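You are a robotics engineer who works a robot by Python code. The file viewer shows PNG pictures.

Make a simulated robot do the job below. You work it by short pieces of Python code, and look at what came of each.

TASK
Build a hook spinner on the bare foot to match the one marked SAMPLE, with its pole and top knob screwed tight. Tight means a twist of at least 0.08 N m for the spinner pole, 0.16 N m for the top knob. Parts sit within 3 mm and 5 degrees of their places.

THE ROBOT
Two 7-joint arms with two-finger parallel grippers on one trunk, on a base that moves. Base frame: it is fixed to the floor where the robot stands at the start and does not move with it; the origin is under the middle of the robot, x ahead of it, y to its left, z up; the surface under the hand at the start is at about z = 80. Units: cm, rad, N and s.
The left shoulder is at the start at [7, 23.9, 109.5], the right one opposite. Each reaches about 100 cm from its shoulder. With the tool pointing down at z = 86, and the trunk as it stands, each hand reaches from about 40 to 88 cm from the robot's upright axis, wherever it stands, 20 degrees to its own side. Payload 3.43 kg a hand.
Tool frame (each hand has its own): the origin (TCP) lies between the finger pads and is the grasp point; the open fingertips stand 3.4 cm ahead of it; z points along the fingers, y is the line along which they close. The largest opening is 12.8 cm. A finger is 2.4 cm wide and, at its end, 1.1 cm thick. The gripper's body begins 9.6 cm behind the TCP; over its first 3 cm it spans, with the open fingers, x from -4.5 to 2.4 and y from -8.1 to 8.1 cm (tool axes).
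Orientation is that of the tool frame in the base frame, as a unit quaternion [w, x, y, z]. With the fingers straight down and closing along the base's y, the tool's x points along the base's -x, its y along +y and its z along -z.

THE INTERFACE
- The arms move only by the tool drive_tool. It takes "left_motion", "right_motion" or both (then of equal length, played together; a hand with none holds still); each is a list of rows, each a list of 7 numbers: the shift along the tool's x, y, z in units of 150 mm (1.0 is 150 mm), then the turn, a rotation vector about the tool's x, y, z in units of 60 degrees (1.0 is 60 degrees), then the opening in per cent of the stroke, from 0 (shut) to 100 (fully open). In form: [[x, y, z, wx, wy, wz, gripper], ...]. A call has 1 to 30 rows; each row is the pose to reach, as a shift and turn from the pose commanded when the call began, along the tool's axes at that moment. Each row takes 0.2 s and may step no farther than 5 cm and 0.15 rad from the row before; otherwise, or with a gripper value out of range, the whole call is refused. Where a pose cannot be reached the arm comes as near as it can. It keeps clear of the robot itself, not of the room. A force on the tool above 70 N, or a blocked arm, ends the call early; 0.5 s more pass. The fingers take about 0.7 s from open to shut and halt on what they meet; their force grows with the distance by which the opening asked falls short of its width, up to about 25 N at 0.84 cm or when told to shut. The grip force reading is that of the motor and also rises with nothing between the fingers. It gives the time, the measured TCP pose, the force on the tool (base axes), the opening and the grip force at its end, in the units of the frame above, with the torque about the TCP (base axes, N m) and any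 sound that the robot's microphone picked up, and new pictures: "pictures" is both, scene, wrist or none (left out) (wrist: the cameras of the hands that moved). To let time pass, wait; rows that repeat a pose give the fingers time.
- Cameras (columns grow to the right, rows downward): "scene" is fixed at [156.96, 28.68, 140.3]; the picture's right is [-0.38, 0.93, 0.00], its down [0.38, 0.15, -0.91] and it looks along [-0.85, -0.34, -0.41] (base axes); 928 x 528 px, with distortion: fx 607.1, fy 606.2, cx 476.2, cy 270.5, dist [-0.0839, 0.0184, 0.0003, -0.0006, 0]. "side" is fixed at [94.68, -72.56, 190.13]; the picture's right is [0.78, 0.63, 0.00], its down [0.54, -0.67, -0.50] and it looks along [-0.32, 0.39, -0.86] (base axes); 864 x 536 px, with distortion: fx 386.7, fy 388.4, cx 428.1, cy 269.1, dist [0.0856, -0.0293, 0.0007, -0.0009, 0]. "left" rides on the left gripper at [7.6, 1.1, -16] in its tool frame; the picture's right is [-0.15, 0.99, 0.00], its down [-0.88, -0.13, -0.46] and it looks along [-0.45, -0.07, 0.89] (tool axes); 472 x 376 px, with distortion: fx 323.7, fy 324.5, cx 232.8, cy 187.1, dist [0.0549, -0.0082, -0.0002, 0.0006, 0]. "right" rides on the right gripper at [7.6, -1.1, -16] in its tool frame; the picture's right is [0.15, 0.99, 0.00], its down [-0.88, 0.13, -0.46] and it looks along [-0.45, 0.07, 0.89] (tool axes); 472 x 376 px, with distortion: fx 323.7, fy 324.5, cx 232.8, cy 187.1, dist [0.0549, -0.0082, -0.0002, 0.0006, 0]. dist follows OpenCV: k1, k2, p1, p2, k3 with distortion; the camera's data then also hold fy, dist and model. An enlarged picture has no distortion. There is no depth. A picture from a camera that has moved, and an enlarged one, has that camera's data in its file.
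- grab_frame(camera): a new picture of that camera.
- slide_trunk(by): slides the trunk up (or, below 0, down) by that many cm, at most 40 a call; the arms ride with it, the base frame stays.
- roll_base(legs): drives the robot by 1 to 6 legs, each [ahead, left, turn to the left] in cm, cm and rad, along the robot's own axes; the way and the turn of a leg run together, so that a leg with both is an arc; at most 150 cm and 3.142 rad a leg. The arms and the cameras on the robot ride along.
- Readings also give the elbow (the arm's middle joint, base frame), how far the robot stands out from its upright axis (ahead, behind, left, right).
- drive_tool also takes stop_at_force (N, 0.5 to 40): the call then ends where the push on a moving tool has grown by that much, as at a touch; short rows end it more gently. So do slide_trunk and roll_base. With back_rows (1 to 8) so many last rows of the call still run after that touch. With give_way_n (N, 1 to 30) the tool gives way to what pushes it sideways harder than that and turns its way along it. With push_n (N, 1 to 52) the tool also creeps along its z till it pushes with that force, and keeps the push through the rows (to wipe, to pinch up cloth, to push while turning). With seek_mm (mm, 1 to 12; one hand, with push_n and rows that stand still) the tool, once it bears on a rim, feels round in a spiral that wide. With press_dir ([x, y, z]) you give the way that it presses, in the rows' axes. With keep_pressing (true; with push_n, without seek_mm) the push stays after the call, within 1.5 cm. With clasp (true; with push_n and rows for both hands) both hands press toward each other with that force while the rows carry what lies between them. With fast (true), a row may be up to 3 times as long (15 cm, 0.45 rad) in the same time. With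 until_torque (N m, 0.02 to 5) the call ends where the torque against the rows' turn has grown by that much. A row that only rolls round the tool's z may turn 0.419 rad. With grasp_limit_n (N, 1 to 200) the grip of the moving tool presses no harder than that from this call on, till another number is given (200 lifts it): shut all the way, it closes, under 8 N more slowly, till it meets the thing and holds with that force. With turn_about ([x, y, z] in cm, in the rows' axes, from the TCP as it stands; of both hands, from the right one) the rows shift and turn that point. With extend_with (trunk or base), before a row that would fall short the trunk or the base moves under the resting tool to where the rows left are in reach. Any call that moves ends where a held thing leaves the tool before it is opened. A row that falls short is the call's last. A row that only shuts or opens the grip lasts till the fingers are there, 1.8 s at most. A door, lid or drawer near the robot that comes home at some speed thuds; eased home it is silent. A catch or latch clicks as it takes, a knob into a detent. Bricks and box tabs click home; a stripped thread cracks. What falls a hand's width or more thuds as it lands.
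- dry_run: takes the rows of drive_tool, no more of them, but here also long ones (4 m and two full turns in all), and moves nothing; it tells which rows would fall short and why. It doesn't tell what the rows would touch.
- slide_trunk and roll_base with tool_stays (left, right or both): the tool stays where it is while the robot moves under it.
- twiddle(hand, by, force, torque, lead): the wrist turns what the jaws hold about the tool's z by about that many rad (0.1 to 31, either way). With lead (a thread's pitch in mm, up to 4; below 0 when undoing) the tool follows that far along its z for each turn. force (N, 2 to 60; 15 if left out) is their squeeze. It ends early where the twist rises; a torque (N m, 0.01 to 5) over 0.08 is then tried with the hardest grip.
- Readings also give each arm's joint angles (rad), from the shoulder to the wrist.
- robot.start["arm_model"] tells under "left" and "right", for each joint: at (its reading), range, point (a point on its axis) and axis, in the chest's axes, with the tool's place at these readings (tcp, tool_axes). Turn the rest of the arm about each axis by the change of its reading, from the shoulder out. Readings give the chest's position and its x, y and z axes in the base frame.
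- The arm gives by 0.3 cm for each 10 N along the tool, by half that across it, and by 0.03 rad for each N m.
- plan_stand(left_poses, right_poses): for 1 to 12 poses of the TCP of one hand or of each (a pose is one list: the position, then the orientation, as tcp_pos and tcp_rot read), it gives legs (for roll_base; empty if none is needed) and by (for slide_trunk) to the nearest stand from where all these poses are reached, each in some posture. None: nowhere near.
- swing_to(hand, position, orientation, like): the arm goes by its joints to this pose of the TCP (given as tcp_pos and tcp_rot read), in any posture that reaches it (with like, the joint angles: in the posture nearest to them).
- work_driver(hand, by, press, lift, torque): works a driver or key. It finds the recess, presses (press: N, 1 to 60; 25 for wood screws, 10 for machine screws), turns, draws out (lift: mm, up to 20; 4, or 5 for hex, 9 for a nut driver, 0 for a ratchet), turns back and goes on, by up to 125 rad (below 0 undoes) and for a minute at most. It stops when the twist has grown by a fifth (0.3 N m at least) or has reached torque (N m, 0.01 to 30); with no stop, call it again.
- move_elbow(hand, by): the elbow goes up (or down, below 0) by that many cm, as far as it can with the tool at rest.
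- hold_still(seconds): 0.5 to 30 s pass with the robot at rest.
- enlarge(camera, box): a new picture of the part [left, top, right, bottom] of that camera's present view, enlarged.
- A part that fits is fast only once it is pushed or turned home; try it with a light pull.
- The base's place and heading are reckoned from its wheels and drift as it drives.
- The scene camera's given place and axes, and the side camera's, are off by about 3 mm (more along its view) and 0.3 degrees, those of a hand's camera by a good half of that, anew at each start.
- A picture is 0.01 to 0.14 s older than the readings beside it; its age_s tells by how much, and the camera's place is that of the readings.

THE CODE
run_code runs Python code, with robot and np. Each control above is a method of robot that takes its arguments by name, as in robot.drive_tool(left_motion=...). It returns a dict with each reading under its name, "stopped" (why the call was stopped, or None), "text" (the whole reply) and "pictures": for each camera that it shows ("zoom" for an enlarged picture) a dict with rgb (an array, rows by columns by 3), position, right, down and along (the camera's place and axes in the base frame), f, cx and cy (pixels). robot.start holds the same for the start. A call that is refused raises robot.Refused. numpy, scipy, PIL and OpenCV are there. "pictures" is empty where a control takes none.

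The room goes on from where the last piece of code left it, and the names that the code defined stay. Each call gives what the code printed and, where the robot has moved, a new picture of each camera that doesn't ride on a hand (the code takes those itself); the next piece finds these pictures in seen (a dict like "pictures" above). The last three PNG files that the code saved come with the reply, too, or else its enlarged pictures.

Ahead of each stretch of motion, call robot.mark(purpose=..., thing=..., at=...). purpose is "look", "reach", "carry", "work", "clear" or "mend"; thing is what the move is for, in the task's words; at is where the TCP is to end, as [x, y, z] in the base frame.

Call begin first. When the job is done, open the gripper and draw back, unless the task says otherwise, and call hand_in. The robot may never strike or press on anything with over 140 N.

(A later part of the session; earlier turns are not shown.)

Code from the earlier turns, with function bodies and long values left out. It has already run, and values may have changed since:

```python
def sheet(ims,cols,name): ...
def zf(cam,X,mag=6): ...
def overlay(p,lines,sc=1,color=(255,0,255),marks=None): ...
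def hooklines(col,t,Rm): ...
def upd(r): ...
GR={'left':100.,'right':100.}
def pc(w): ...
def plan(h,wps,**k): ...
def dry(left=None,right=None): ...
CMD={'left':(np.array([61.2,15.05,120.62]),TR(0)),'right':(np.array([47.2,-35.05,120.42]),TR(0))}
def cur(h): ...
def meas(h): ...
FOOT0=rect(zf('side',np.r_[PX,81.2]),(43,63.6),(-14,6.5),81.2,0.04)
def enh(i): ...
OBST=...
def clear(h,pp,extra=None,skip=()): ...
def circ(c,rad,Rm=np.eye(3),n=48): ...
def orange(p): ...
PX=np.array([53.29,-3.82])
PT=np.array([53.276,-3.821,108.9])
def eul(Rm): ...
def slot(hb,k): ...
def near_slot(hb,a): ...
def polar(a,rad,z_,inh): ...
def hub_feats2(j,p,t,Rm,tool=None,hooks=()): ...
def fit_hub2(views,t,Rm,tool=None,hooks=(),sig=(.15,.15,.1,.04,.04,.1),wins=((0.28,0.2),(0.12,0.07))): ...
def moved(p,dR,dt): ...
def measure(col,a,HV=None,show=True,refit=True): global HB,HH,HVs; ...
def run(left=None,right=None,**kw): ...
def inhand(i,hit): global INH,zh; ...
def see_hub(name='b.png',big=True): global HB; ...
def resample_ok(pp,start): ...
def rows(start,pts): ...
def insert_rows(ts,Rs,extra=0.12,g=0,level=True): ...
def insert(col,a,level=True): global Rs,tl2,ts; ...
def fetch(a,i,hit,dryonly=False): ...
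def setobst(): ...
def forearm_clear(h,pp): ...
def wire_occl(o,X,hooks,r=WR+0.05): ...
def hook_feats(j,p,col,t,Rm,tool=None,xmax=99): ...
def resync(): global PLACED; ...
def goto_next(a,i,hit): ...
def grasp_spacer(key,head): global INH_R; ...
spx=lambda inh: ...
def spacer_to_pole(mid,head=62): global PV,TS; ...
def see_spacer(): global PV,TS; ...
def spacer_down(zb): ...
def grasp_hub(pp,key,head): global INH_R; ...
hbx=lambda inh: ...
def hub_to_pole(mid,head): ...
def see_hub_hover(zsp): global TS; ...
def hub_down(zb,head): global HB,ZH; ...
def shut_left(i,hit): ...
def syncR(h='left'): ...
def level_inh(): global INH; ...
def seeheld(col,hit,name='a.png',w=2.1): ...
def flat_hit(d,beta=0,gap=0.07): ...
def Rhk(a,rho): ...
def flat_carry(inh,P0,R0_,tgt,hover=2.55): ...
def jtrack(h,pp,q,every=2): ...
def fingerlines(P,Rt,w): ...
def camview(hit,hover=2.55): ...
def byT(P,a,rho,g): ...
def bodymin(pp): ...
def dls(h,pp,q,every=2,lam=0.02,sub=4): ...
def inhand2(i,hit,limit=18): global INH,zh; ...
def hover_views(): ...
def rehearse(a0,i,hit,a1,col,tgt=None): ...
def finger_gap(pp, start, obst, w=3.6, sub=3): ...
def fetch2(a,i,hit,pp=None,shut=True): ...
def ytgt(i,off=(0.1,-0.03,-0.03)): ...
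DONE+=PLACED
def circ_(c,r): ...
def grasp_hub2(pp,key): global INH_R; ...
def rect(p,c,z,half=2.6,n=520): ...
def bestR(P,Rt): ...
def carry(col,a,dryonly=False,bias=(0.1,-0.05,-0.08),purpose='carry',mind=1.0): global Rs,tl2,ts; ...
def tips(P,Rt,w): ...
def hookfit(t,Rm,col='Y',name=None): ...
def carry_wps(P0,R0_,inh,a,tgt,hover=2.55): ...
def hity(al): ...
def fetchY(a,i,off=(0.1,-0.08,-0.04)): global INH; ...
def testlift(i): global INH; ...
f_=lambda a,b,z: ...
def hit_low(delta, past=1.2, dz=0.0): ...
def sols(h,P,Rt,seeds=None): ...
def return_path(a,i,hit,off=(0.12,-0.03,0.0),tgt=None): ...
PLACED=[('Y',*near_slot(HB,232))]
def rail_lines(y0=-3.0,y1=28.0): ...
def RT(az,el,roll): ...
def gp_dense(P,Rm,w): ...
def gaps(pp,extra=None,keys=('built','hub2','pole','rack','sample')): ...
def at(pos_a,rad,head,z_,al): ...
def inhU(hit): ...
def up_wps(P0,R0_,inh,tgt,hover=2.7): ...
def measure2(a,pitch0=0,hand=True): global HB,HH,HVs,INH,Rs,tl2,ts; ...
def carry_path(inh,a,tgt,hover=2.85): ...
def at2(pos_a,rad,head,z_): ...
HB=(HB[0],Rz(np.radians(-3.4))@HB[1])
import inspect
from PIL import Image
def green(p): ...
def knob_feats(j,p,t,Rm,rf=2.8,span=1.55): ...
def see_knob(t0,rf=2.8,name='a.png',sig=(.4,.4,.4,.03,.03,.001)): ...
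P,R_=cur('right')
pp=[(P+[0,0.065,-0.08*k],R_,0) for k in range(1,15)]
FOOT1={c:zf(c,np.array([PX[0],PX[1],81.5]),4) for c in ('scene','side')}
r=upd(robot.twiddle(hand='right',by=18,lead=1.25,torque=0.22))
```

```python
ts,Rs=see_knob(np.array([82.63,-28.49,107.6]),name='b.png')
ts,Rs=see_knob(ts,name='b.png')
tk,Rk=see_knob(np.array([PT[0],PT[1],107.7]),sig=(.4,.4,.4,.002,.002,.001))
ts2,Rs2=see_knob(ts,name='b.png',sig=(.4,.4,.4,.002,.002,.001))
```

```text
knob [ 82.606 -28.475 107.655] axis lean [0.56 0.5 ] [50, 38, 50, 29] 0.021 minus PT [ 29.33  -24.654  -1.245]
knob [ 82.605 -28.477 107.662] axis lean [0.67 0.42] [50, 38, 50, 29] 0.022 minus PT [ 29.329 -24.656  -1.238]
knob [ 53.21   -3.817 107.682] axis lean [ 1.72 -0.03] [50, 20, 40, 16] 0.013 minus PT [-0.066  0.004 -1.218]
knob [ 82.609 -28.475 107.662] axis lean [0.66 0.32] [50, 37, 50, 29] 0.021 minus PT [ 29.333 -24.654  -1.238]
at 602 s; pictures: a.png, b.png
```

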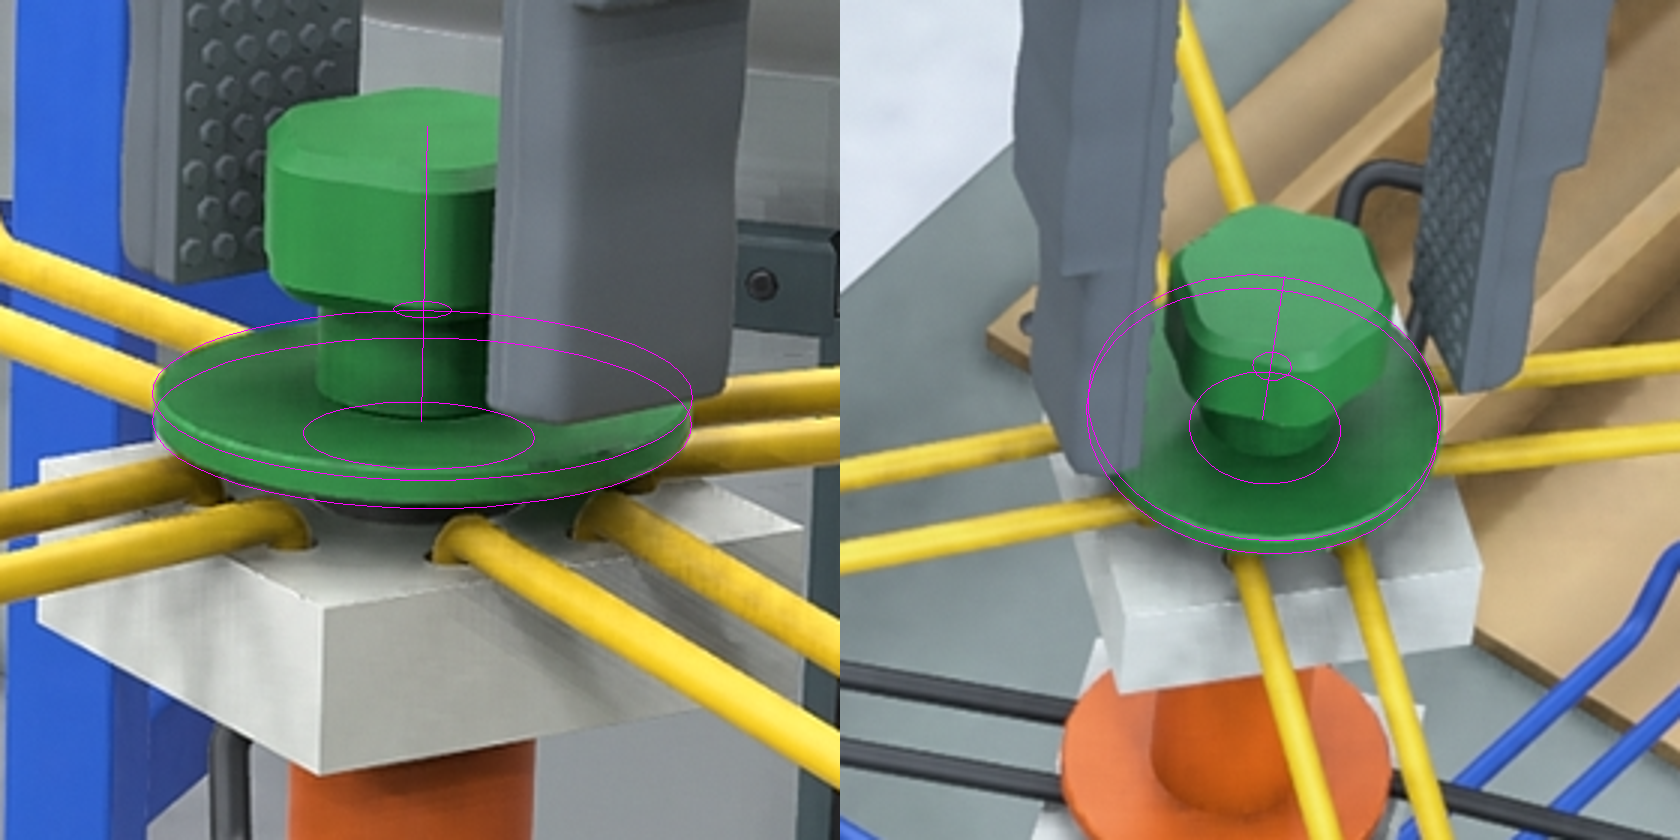

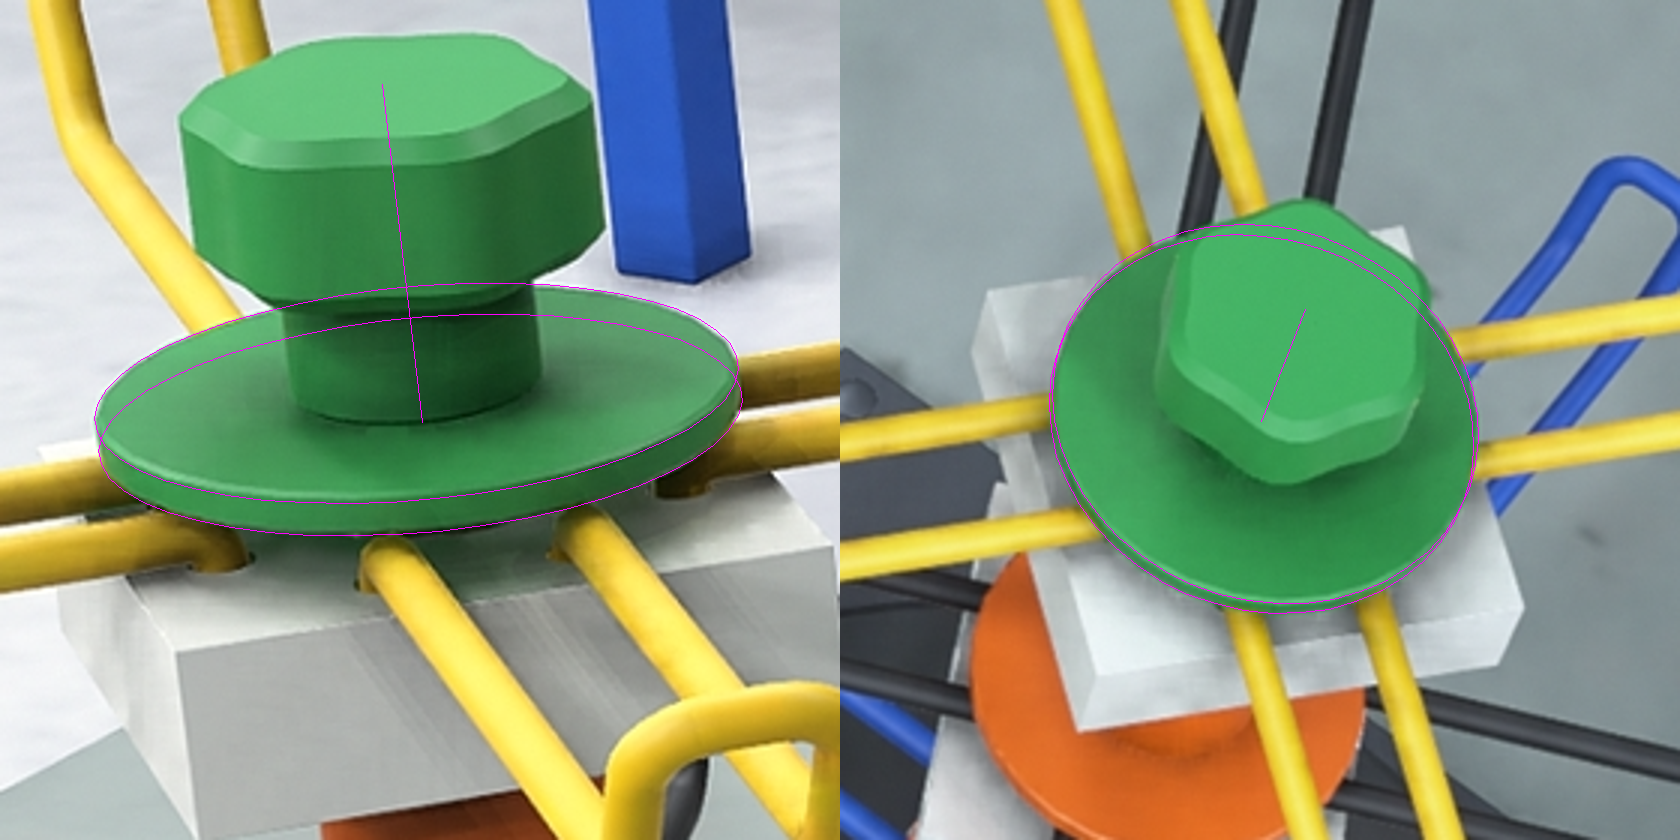

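```python
HB_old=HB
V=see_hub('b.png')
Vs=[zf(c,np.array([82.63,-28.49,106.])) for c in ('scene','side')]
hb=fit_hub2(Vs,np.array([82.63,-28.49,105.12]),HB_old[1],hooks=PLACED,sig=(.15,.15,.1,.06,.06,.15),wins=((0.45,0.3),(0.25,0.15),(0.1,0.07)))
print('sample hub',hb[0],eul(hb[1]),hb[2:4])
F2={c:zf(c,np.array([PX[0],PX[1],81.5]),4) for c in ('scene','side')}
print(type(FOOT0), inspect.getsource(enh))
sheet([Image.fromarray(np.asarray(x[c]['rgb'])) for x in (FOOT1,F2) for c in ('scene','side')],2,'a.png')
```

```text
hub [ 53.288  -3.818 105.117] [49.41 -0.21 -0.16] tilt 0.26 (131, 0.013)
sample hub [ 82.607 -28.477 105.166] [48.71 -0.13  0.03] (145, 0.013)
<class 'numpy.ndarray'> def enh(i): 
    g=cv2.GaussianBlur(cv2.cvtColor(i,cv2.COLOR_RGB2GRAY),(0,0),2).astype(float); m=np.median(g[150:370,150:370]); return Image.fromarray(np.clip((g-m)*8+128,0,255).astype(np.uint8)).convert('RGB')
at 602 s; pictures: b.png, a.png
```

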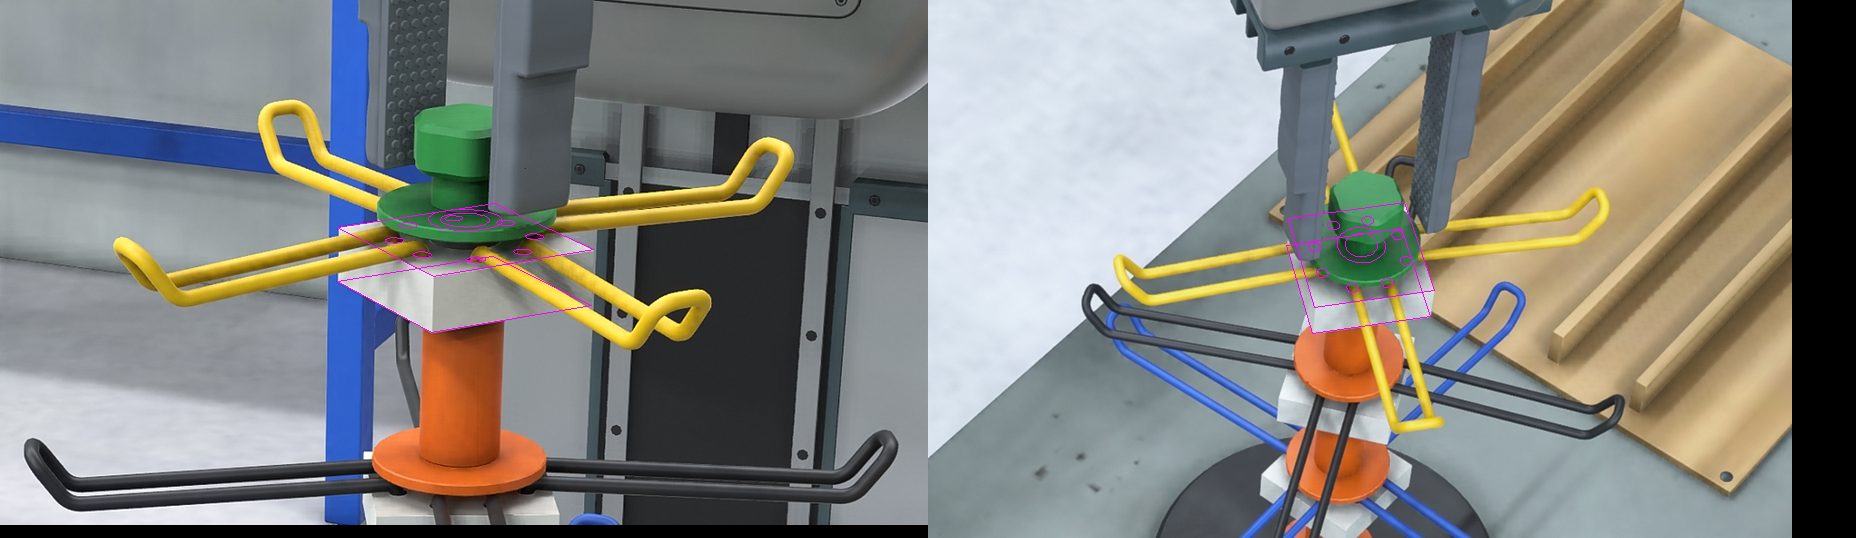

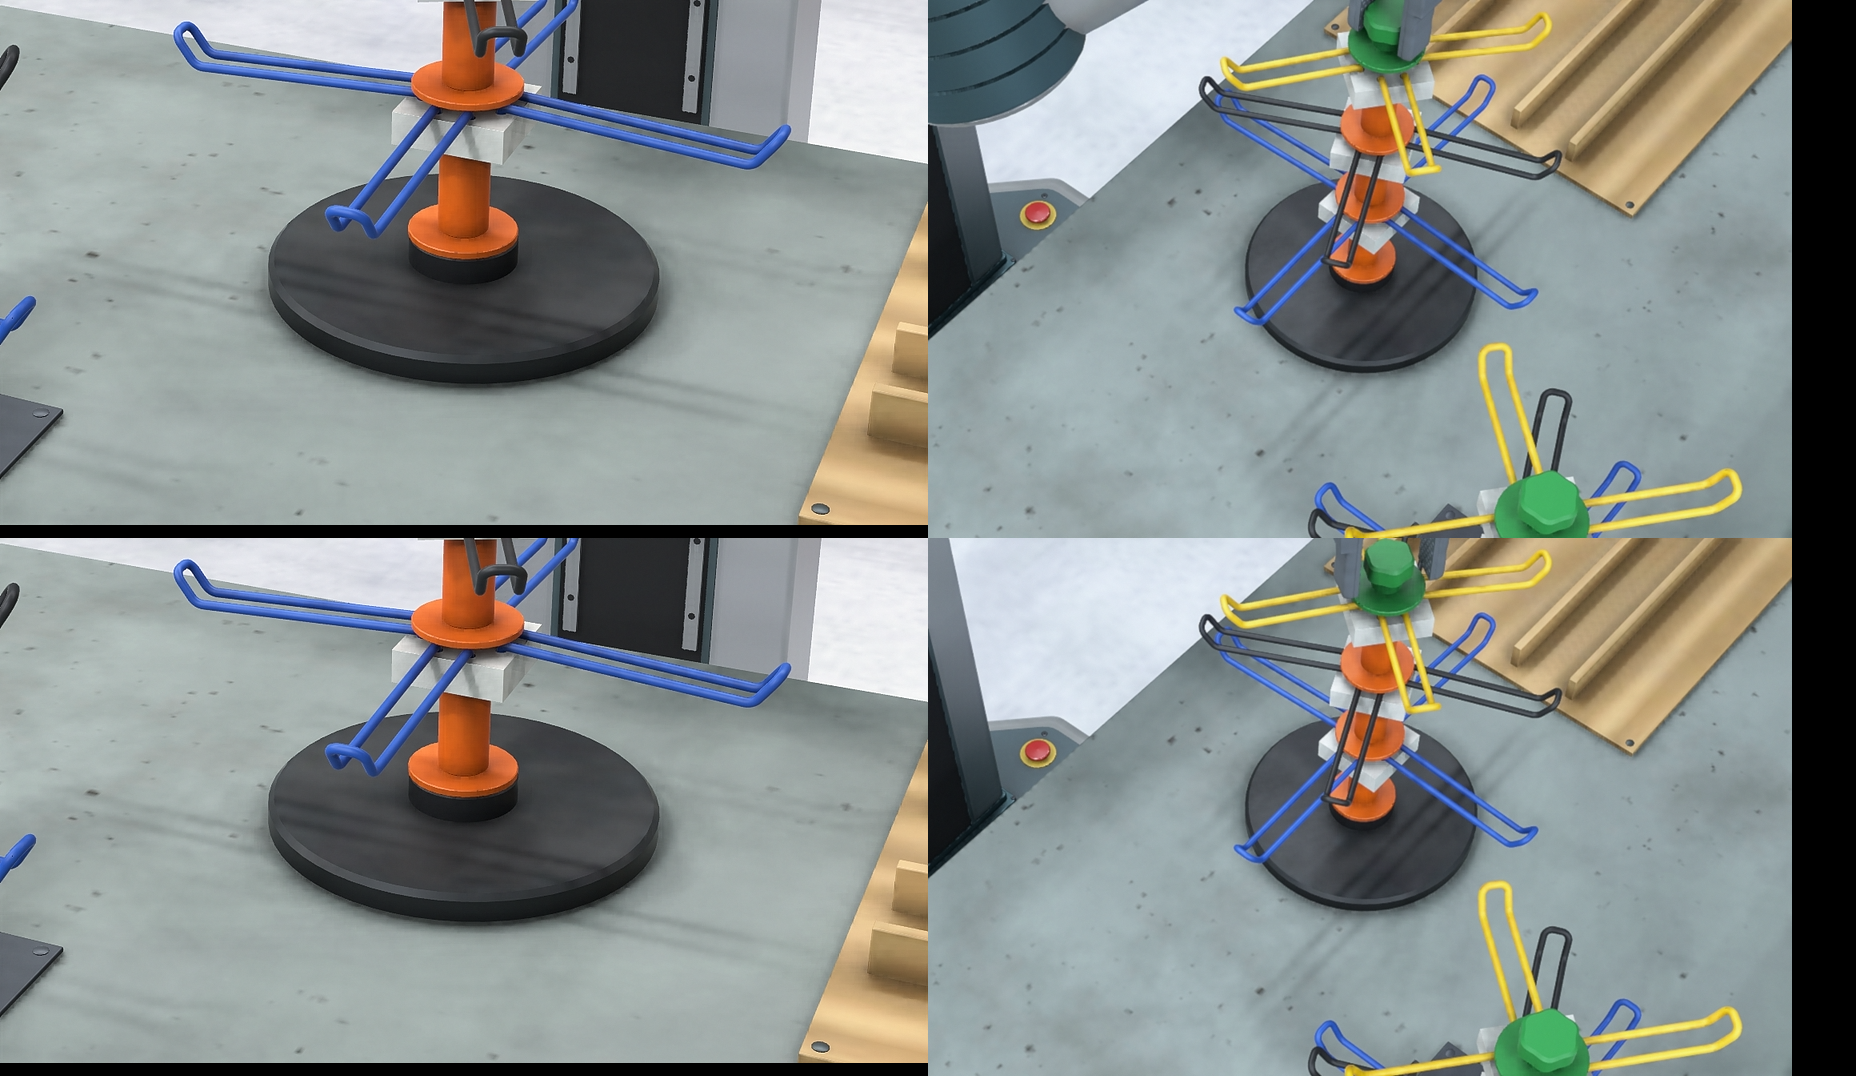

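```python
P,R_=cur('right'); g=pc(5.2); GR['right']=g
END=np.array([45.,-24,121.])
wps=[(P+[0,0,5.5],R_,g),(P+[-2,-5,9],R_,g),(END,R_,g)]
pp=plan('right',wps,vmax=3.4,blend=1.5)
print([q[0].round(1).tolist() for q in pp[:6]],min(q[2] for q in pp))
OBST['knob']=np.r_[circ(np.array([PT[0],PT[1],110.85]),1.75),circ(np.array([PT[0],PT[1],109.4]),1.75)]
clear('right',pp)
d=dry(right=pp)
if 'every row is in reach' in d['text']:
    robot.mark(purpose='clear',thing='top knob',at=END.tolist())
    r=run(right=pp)
    A=[zf(c,np.array([x,y,96.]),m) for c,m in (('scene',2.6),('side',3.4)) for x,y in ((PX[0],PX[1]),(82.63,-28.49))]
    sheet([Image.fromarray(np.asarray(a['rgb'])) for a in A],2,'a.png')
```

```text
[[53.4, -4.0, 113.0], [53.4, -4.0, 115.2], [53.1, -4.8, 117.9], [52.2, -7.0, 119.7], [51.2, -9.6, 120.9], [50.0, -12.4, 121.0]] 40.625
clearance {'sample': (24.8, 6), 'pole': (2.8, 0), 'built': (2.4, 0), 'knob': (1.0, 0), 'hub2': (2.7, 0)} lowest 109.55 rows 11
every row is in reach
right meas-cmd [-0.03 -0.01 -0.08] [0.25 0.04 0.11] F [-0.5, 0.3, 0.7] T [0.01, -0.04, 0.01] w 5.18 t 604.2
at 604 s; pictures: scene, side, a.png
```

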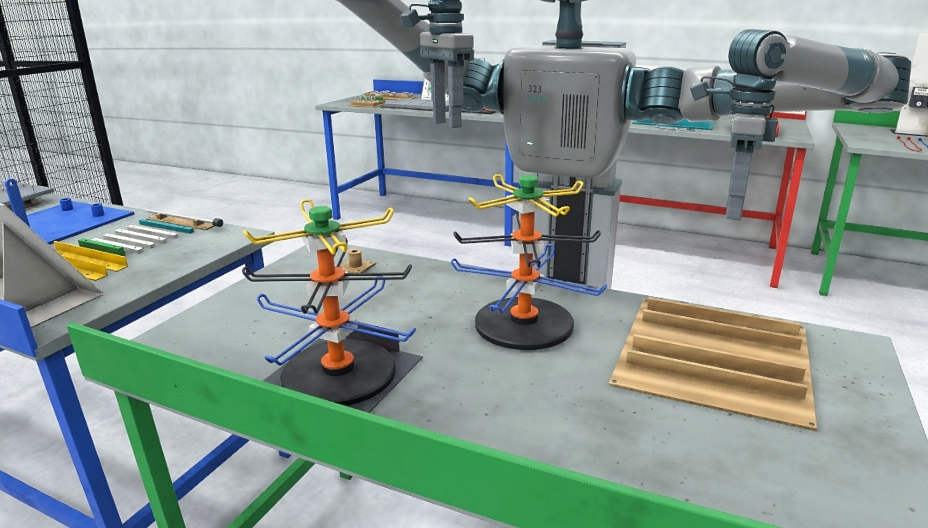

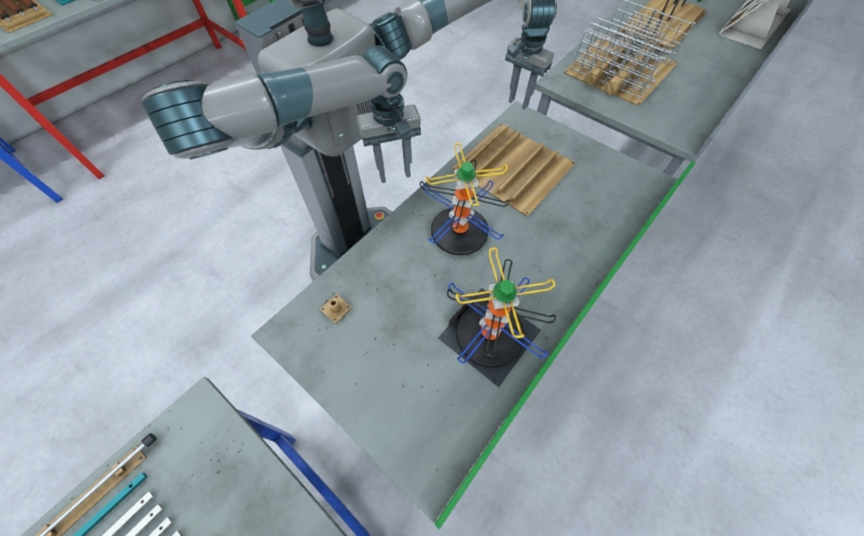

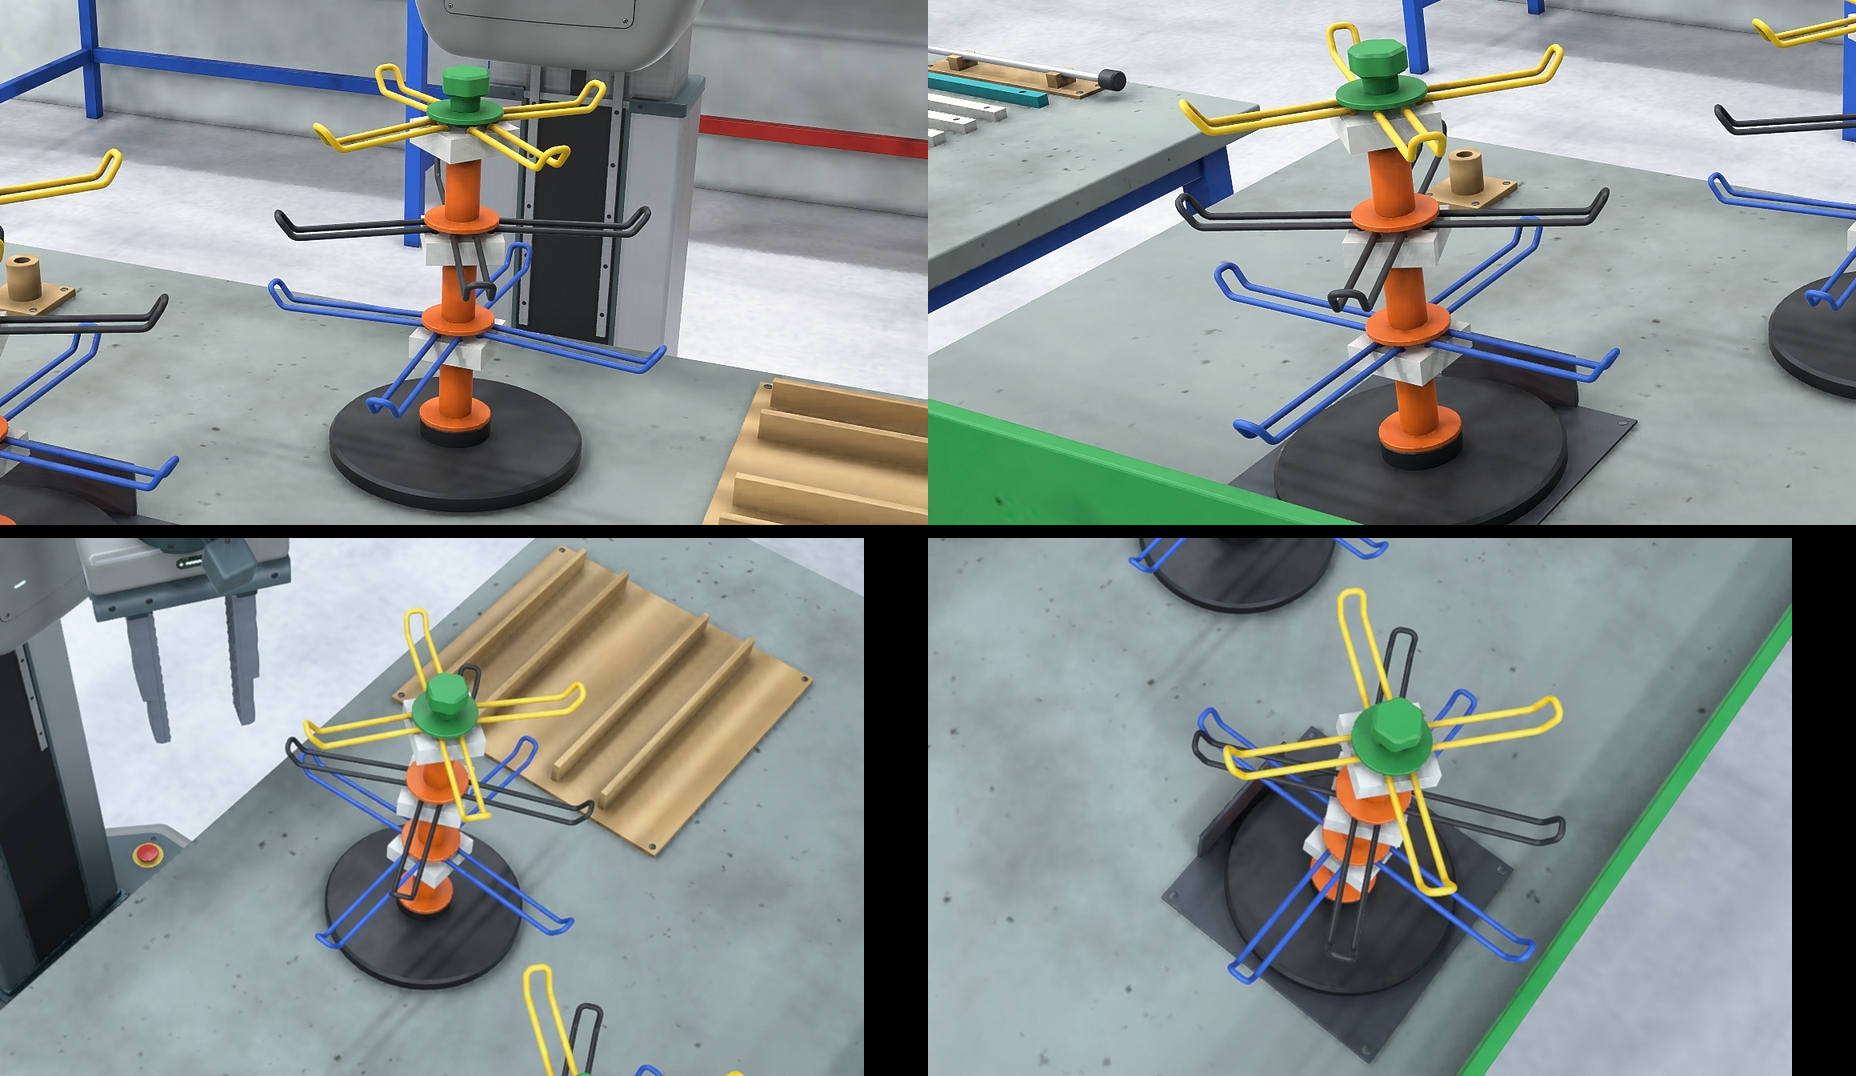

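```python
tk,Rk=see_knob(np.array([PT[0],PT[1],107.68]),name='b.png')
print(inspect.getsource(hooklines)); print(type(DONE[0]),len(DONE),len(PLACED)); print(DONE[0])
```

```text
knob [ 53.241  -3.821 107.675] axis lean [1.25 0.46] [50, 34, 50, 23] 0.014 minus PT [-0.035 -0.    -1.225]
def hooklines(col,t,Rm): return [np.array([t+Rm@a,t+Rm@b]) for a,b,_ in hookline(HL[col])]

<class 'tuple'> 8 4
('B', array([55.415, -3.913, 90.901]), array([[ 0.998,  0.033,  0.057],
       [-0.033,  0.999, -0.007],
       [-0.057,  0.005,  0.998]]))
at 604 s; pictures: b.png
```

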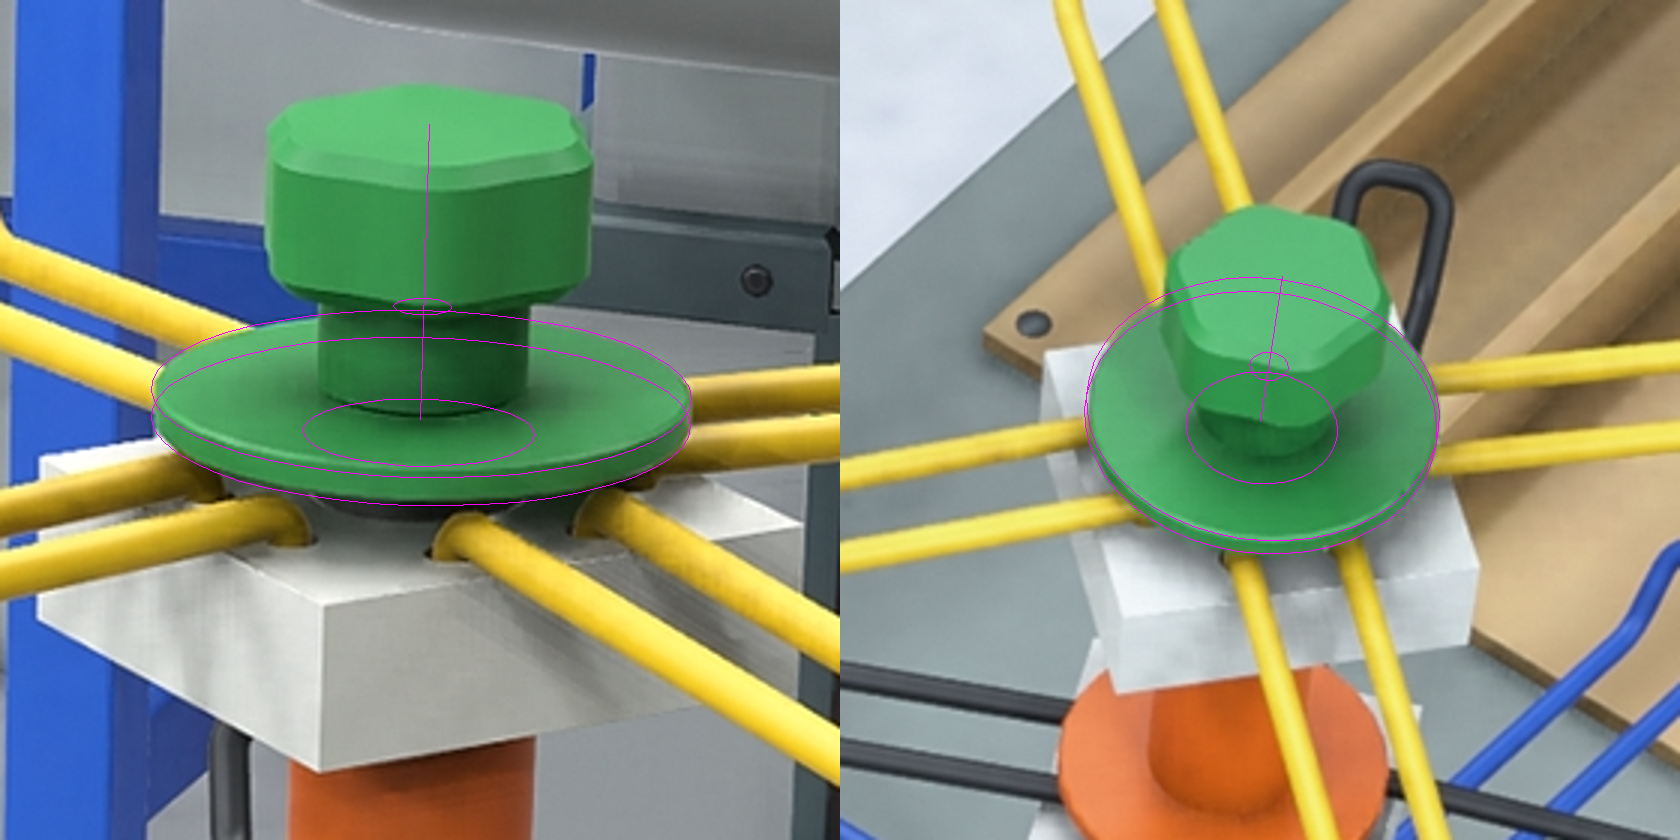

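```python
L=[l for h in list(DONE)+list(PLACED) for l in hooklines(*h)]
for h in list(DONE)+list(PLACED): print(h[0],(h[1]-[PX[0],PX[1],0]).round(2),round(float(np.hypot(*(h[1][:2]-PX[:2]))),2),eul(h[2]))
A=[zf('scene',np.array([PX[0],PX[1],99.]),3.6),zf('side',np.array([PX[0],PX[1],98.]),5)]
sheet([overlay(a,L) for a in A],2,'a.png')
off=np.array([82.61-PX[0],-28.48-PX[1],0.03])
B=[zf('scene',np.array([82.6,-28.5,99.]),3.2),zf('side',np.array([82.6,-28.5,98.]),4.2)]
sheet([overlay(a,[l+off for l in L]) for a in B],2,'b.png')
```

```text
B [ 2.13 -0.09 90.9 ] 2.13 [-1.87  3.26  0.3 ]
B [ 0.14  2.15 90.9 ] 2.15 [88.18  3.26 -0.44]
B [-2.1   0.03 90.92] 2.1 [178.07   3.41   0.2 ]
B [-0.05 -2.13 90.83] 2.13 [-91.76   2.94   0.04]
K [-1.9  -0.86 99.07] 2.09 [-156.6    -0.13   -2.91]
K [ 1.86  0.76 99.06] 2.01 [23.4   0.13  2.91]
K [ 0.79 -1.93 98.96] 2.08 [-66.61   2.91  -0.13]
K [-0.87  1.92 99.  ] 2.11 [113.16  -0.1   -0.09]
Y [ -1.31  -1.59 107.16] 2.06 [-130.44    0.1     0.  ]
Y [  1.34   1.53 107.17] 2.03 [49.56 -0.1  -0.  ]
Y [  1.57  -1.36 107.16] 2.08 [-40.44  -0.     0.1 ]
Y [ -1.54   1.3  107.16] 2.01 [139.56   0.    -0.1 ]
at 604 s; pictures: a.png, b.png
```

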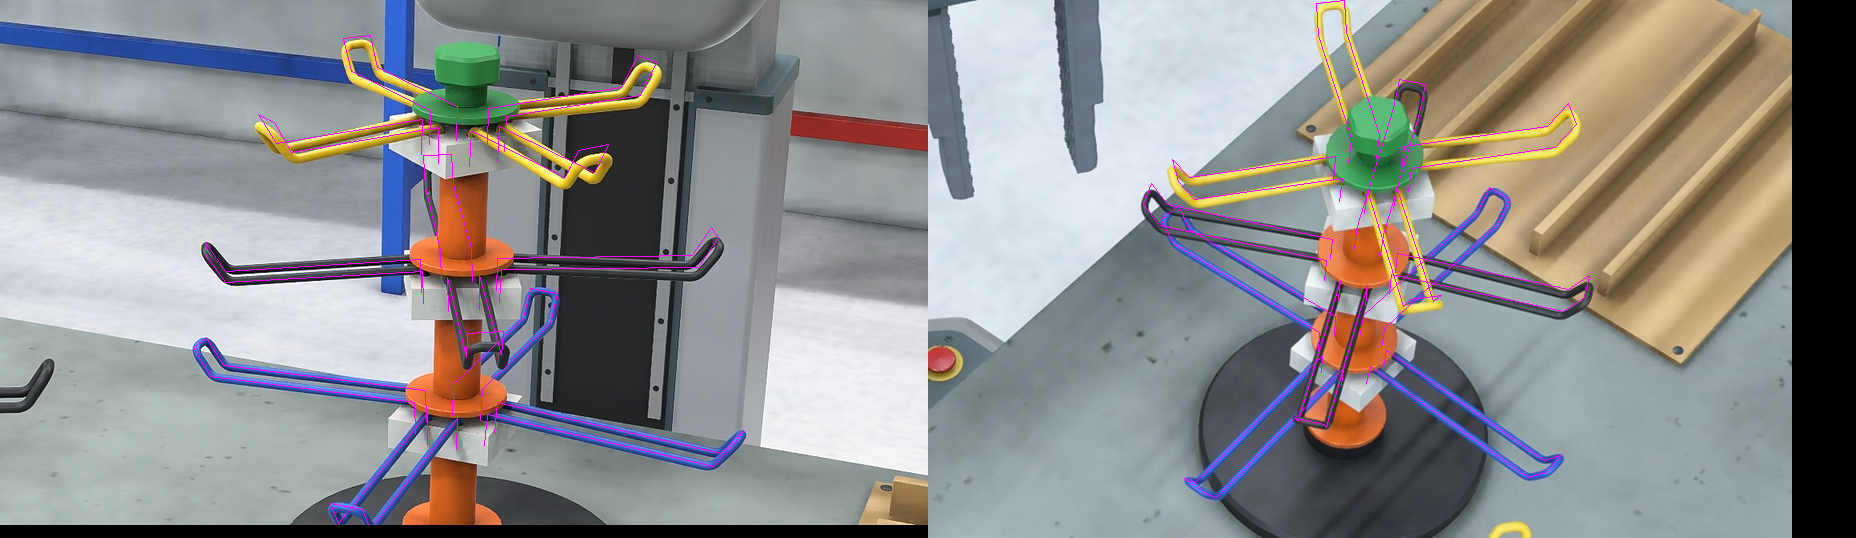

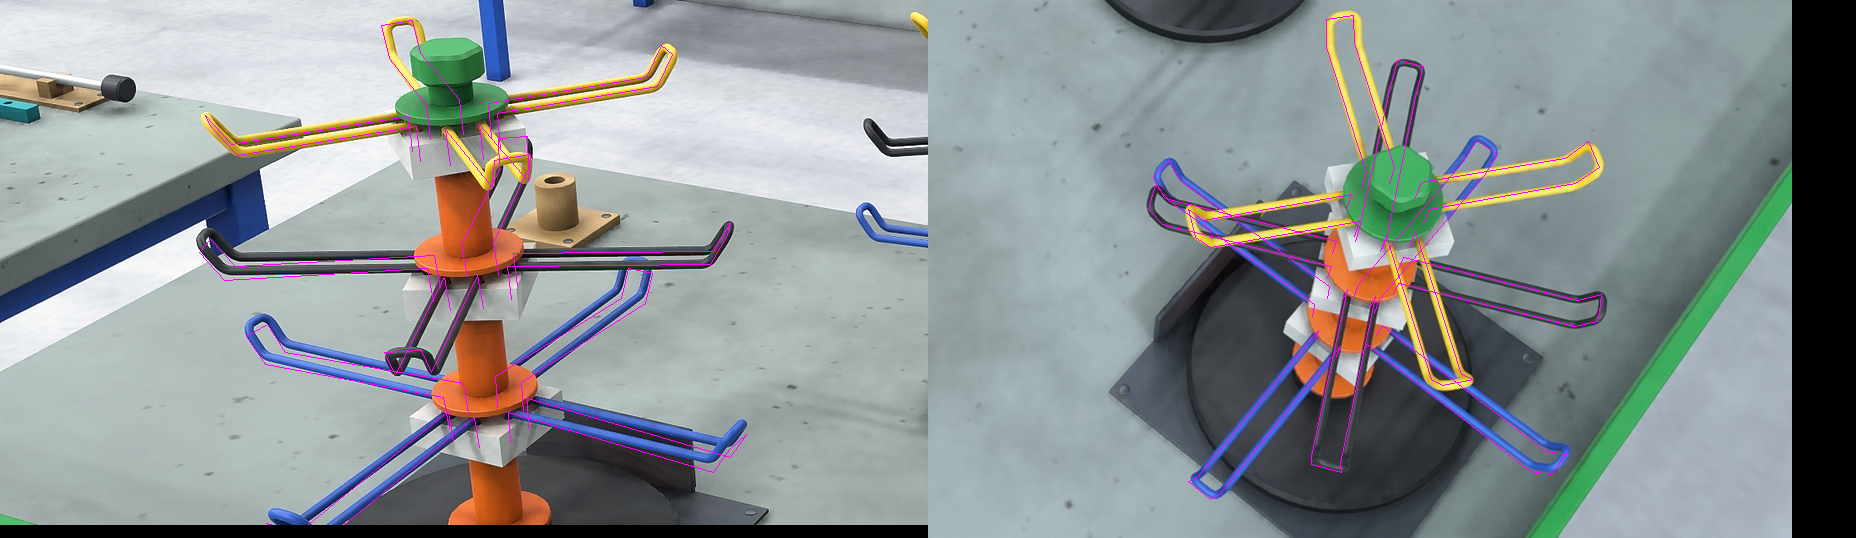

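Request:
hand_in()

```text
Handed in.
```

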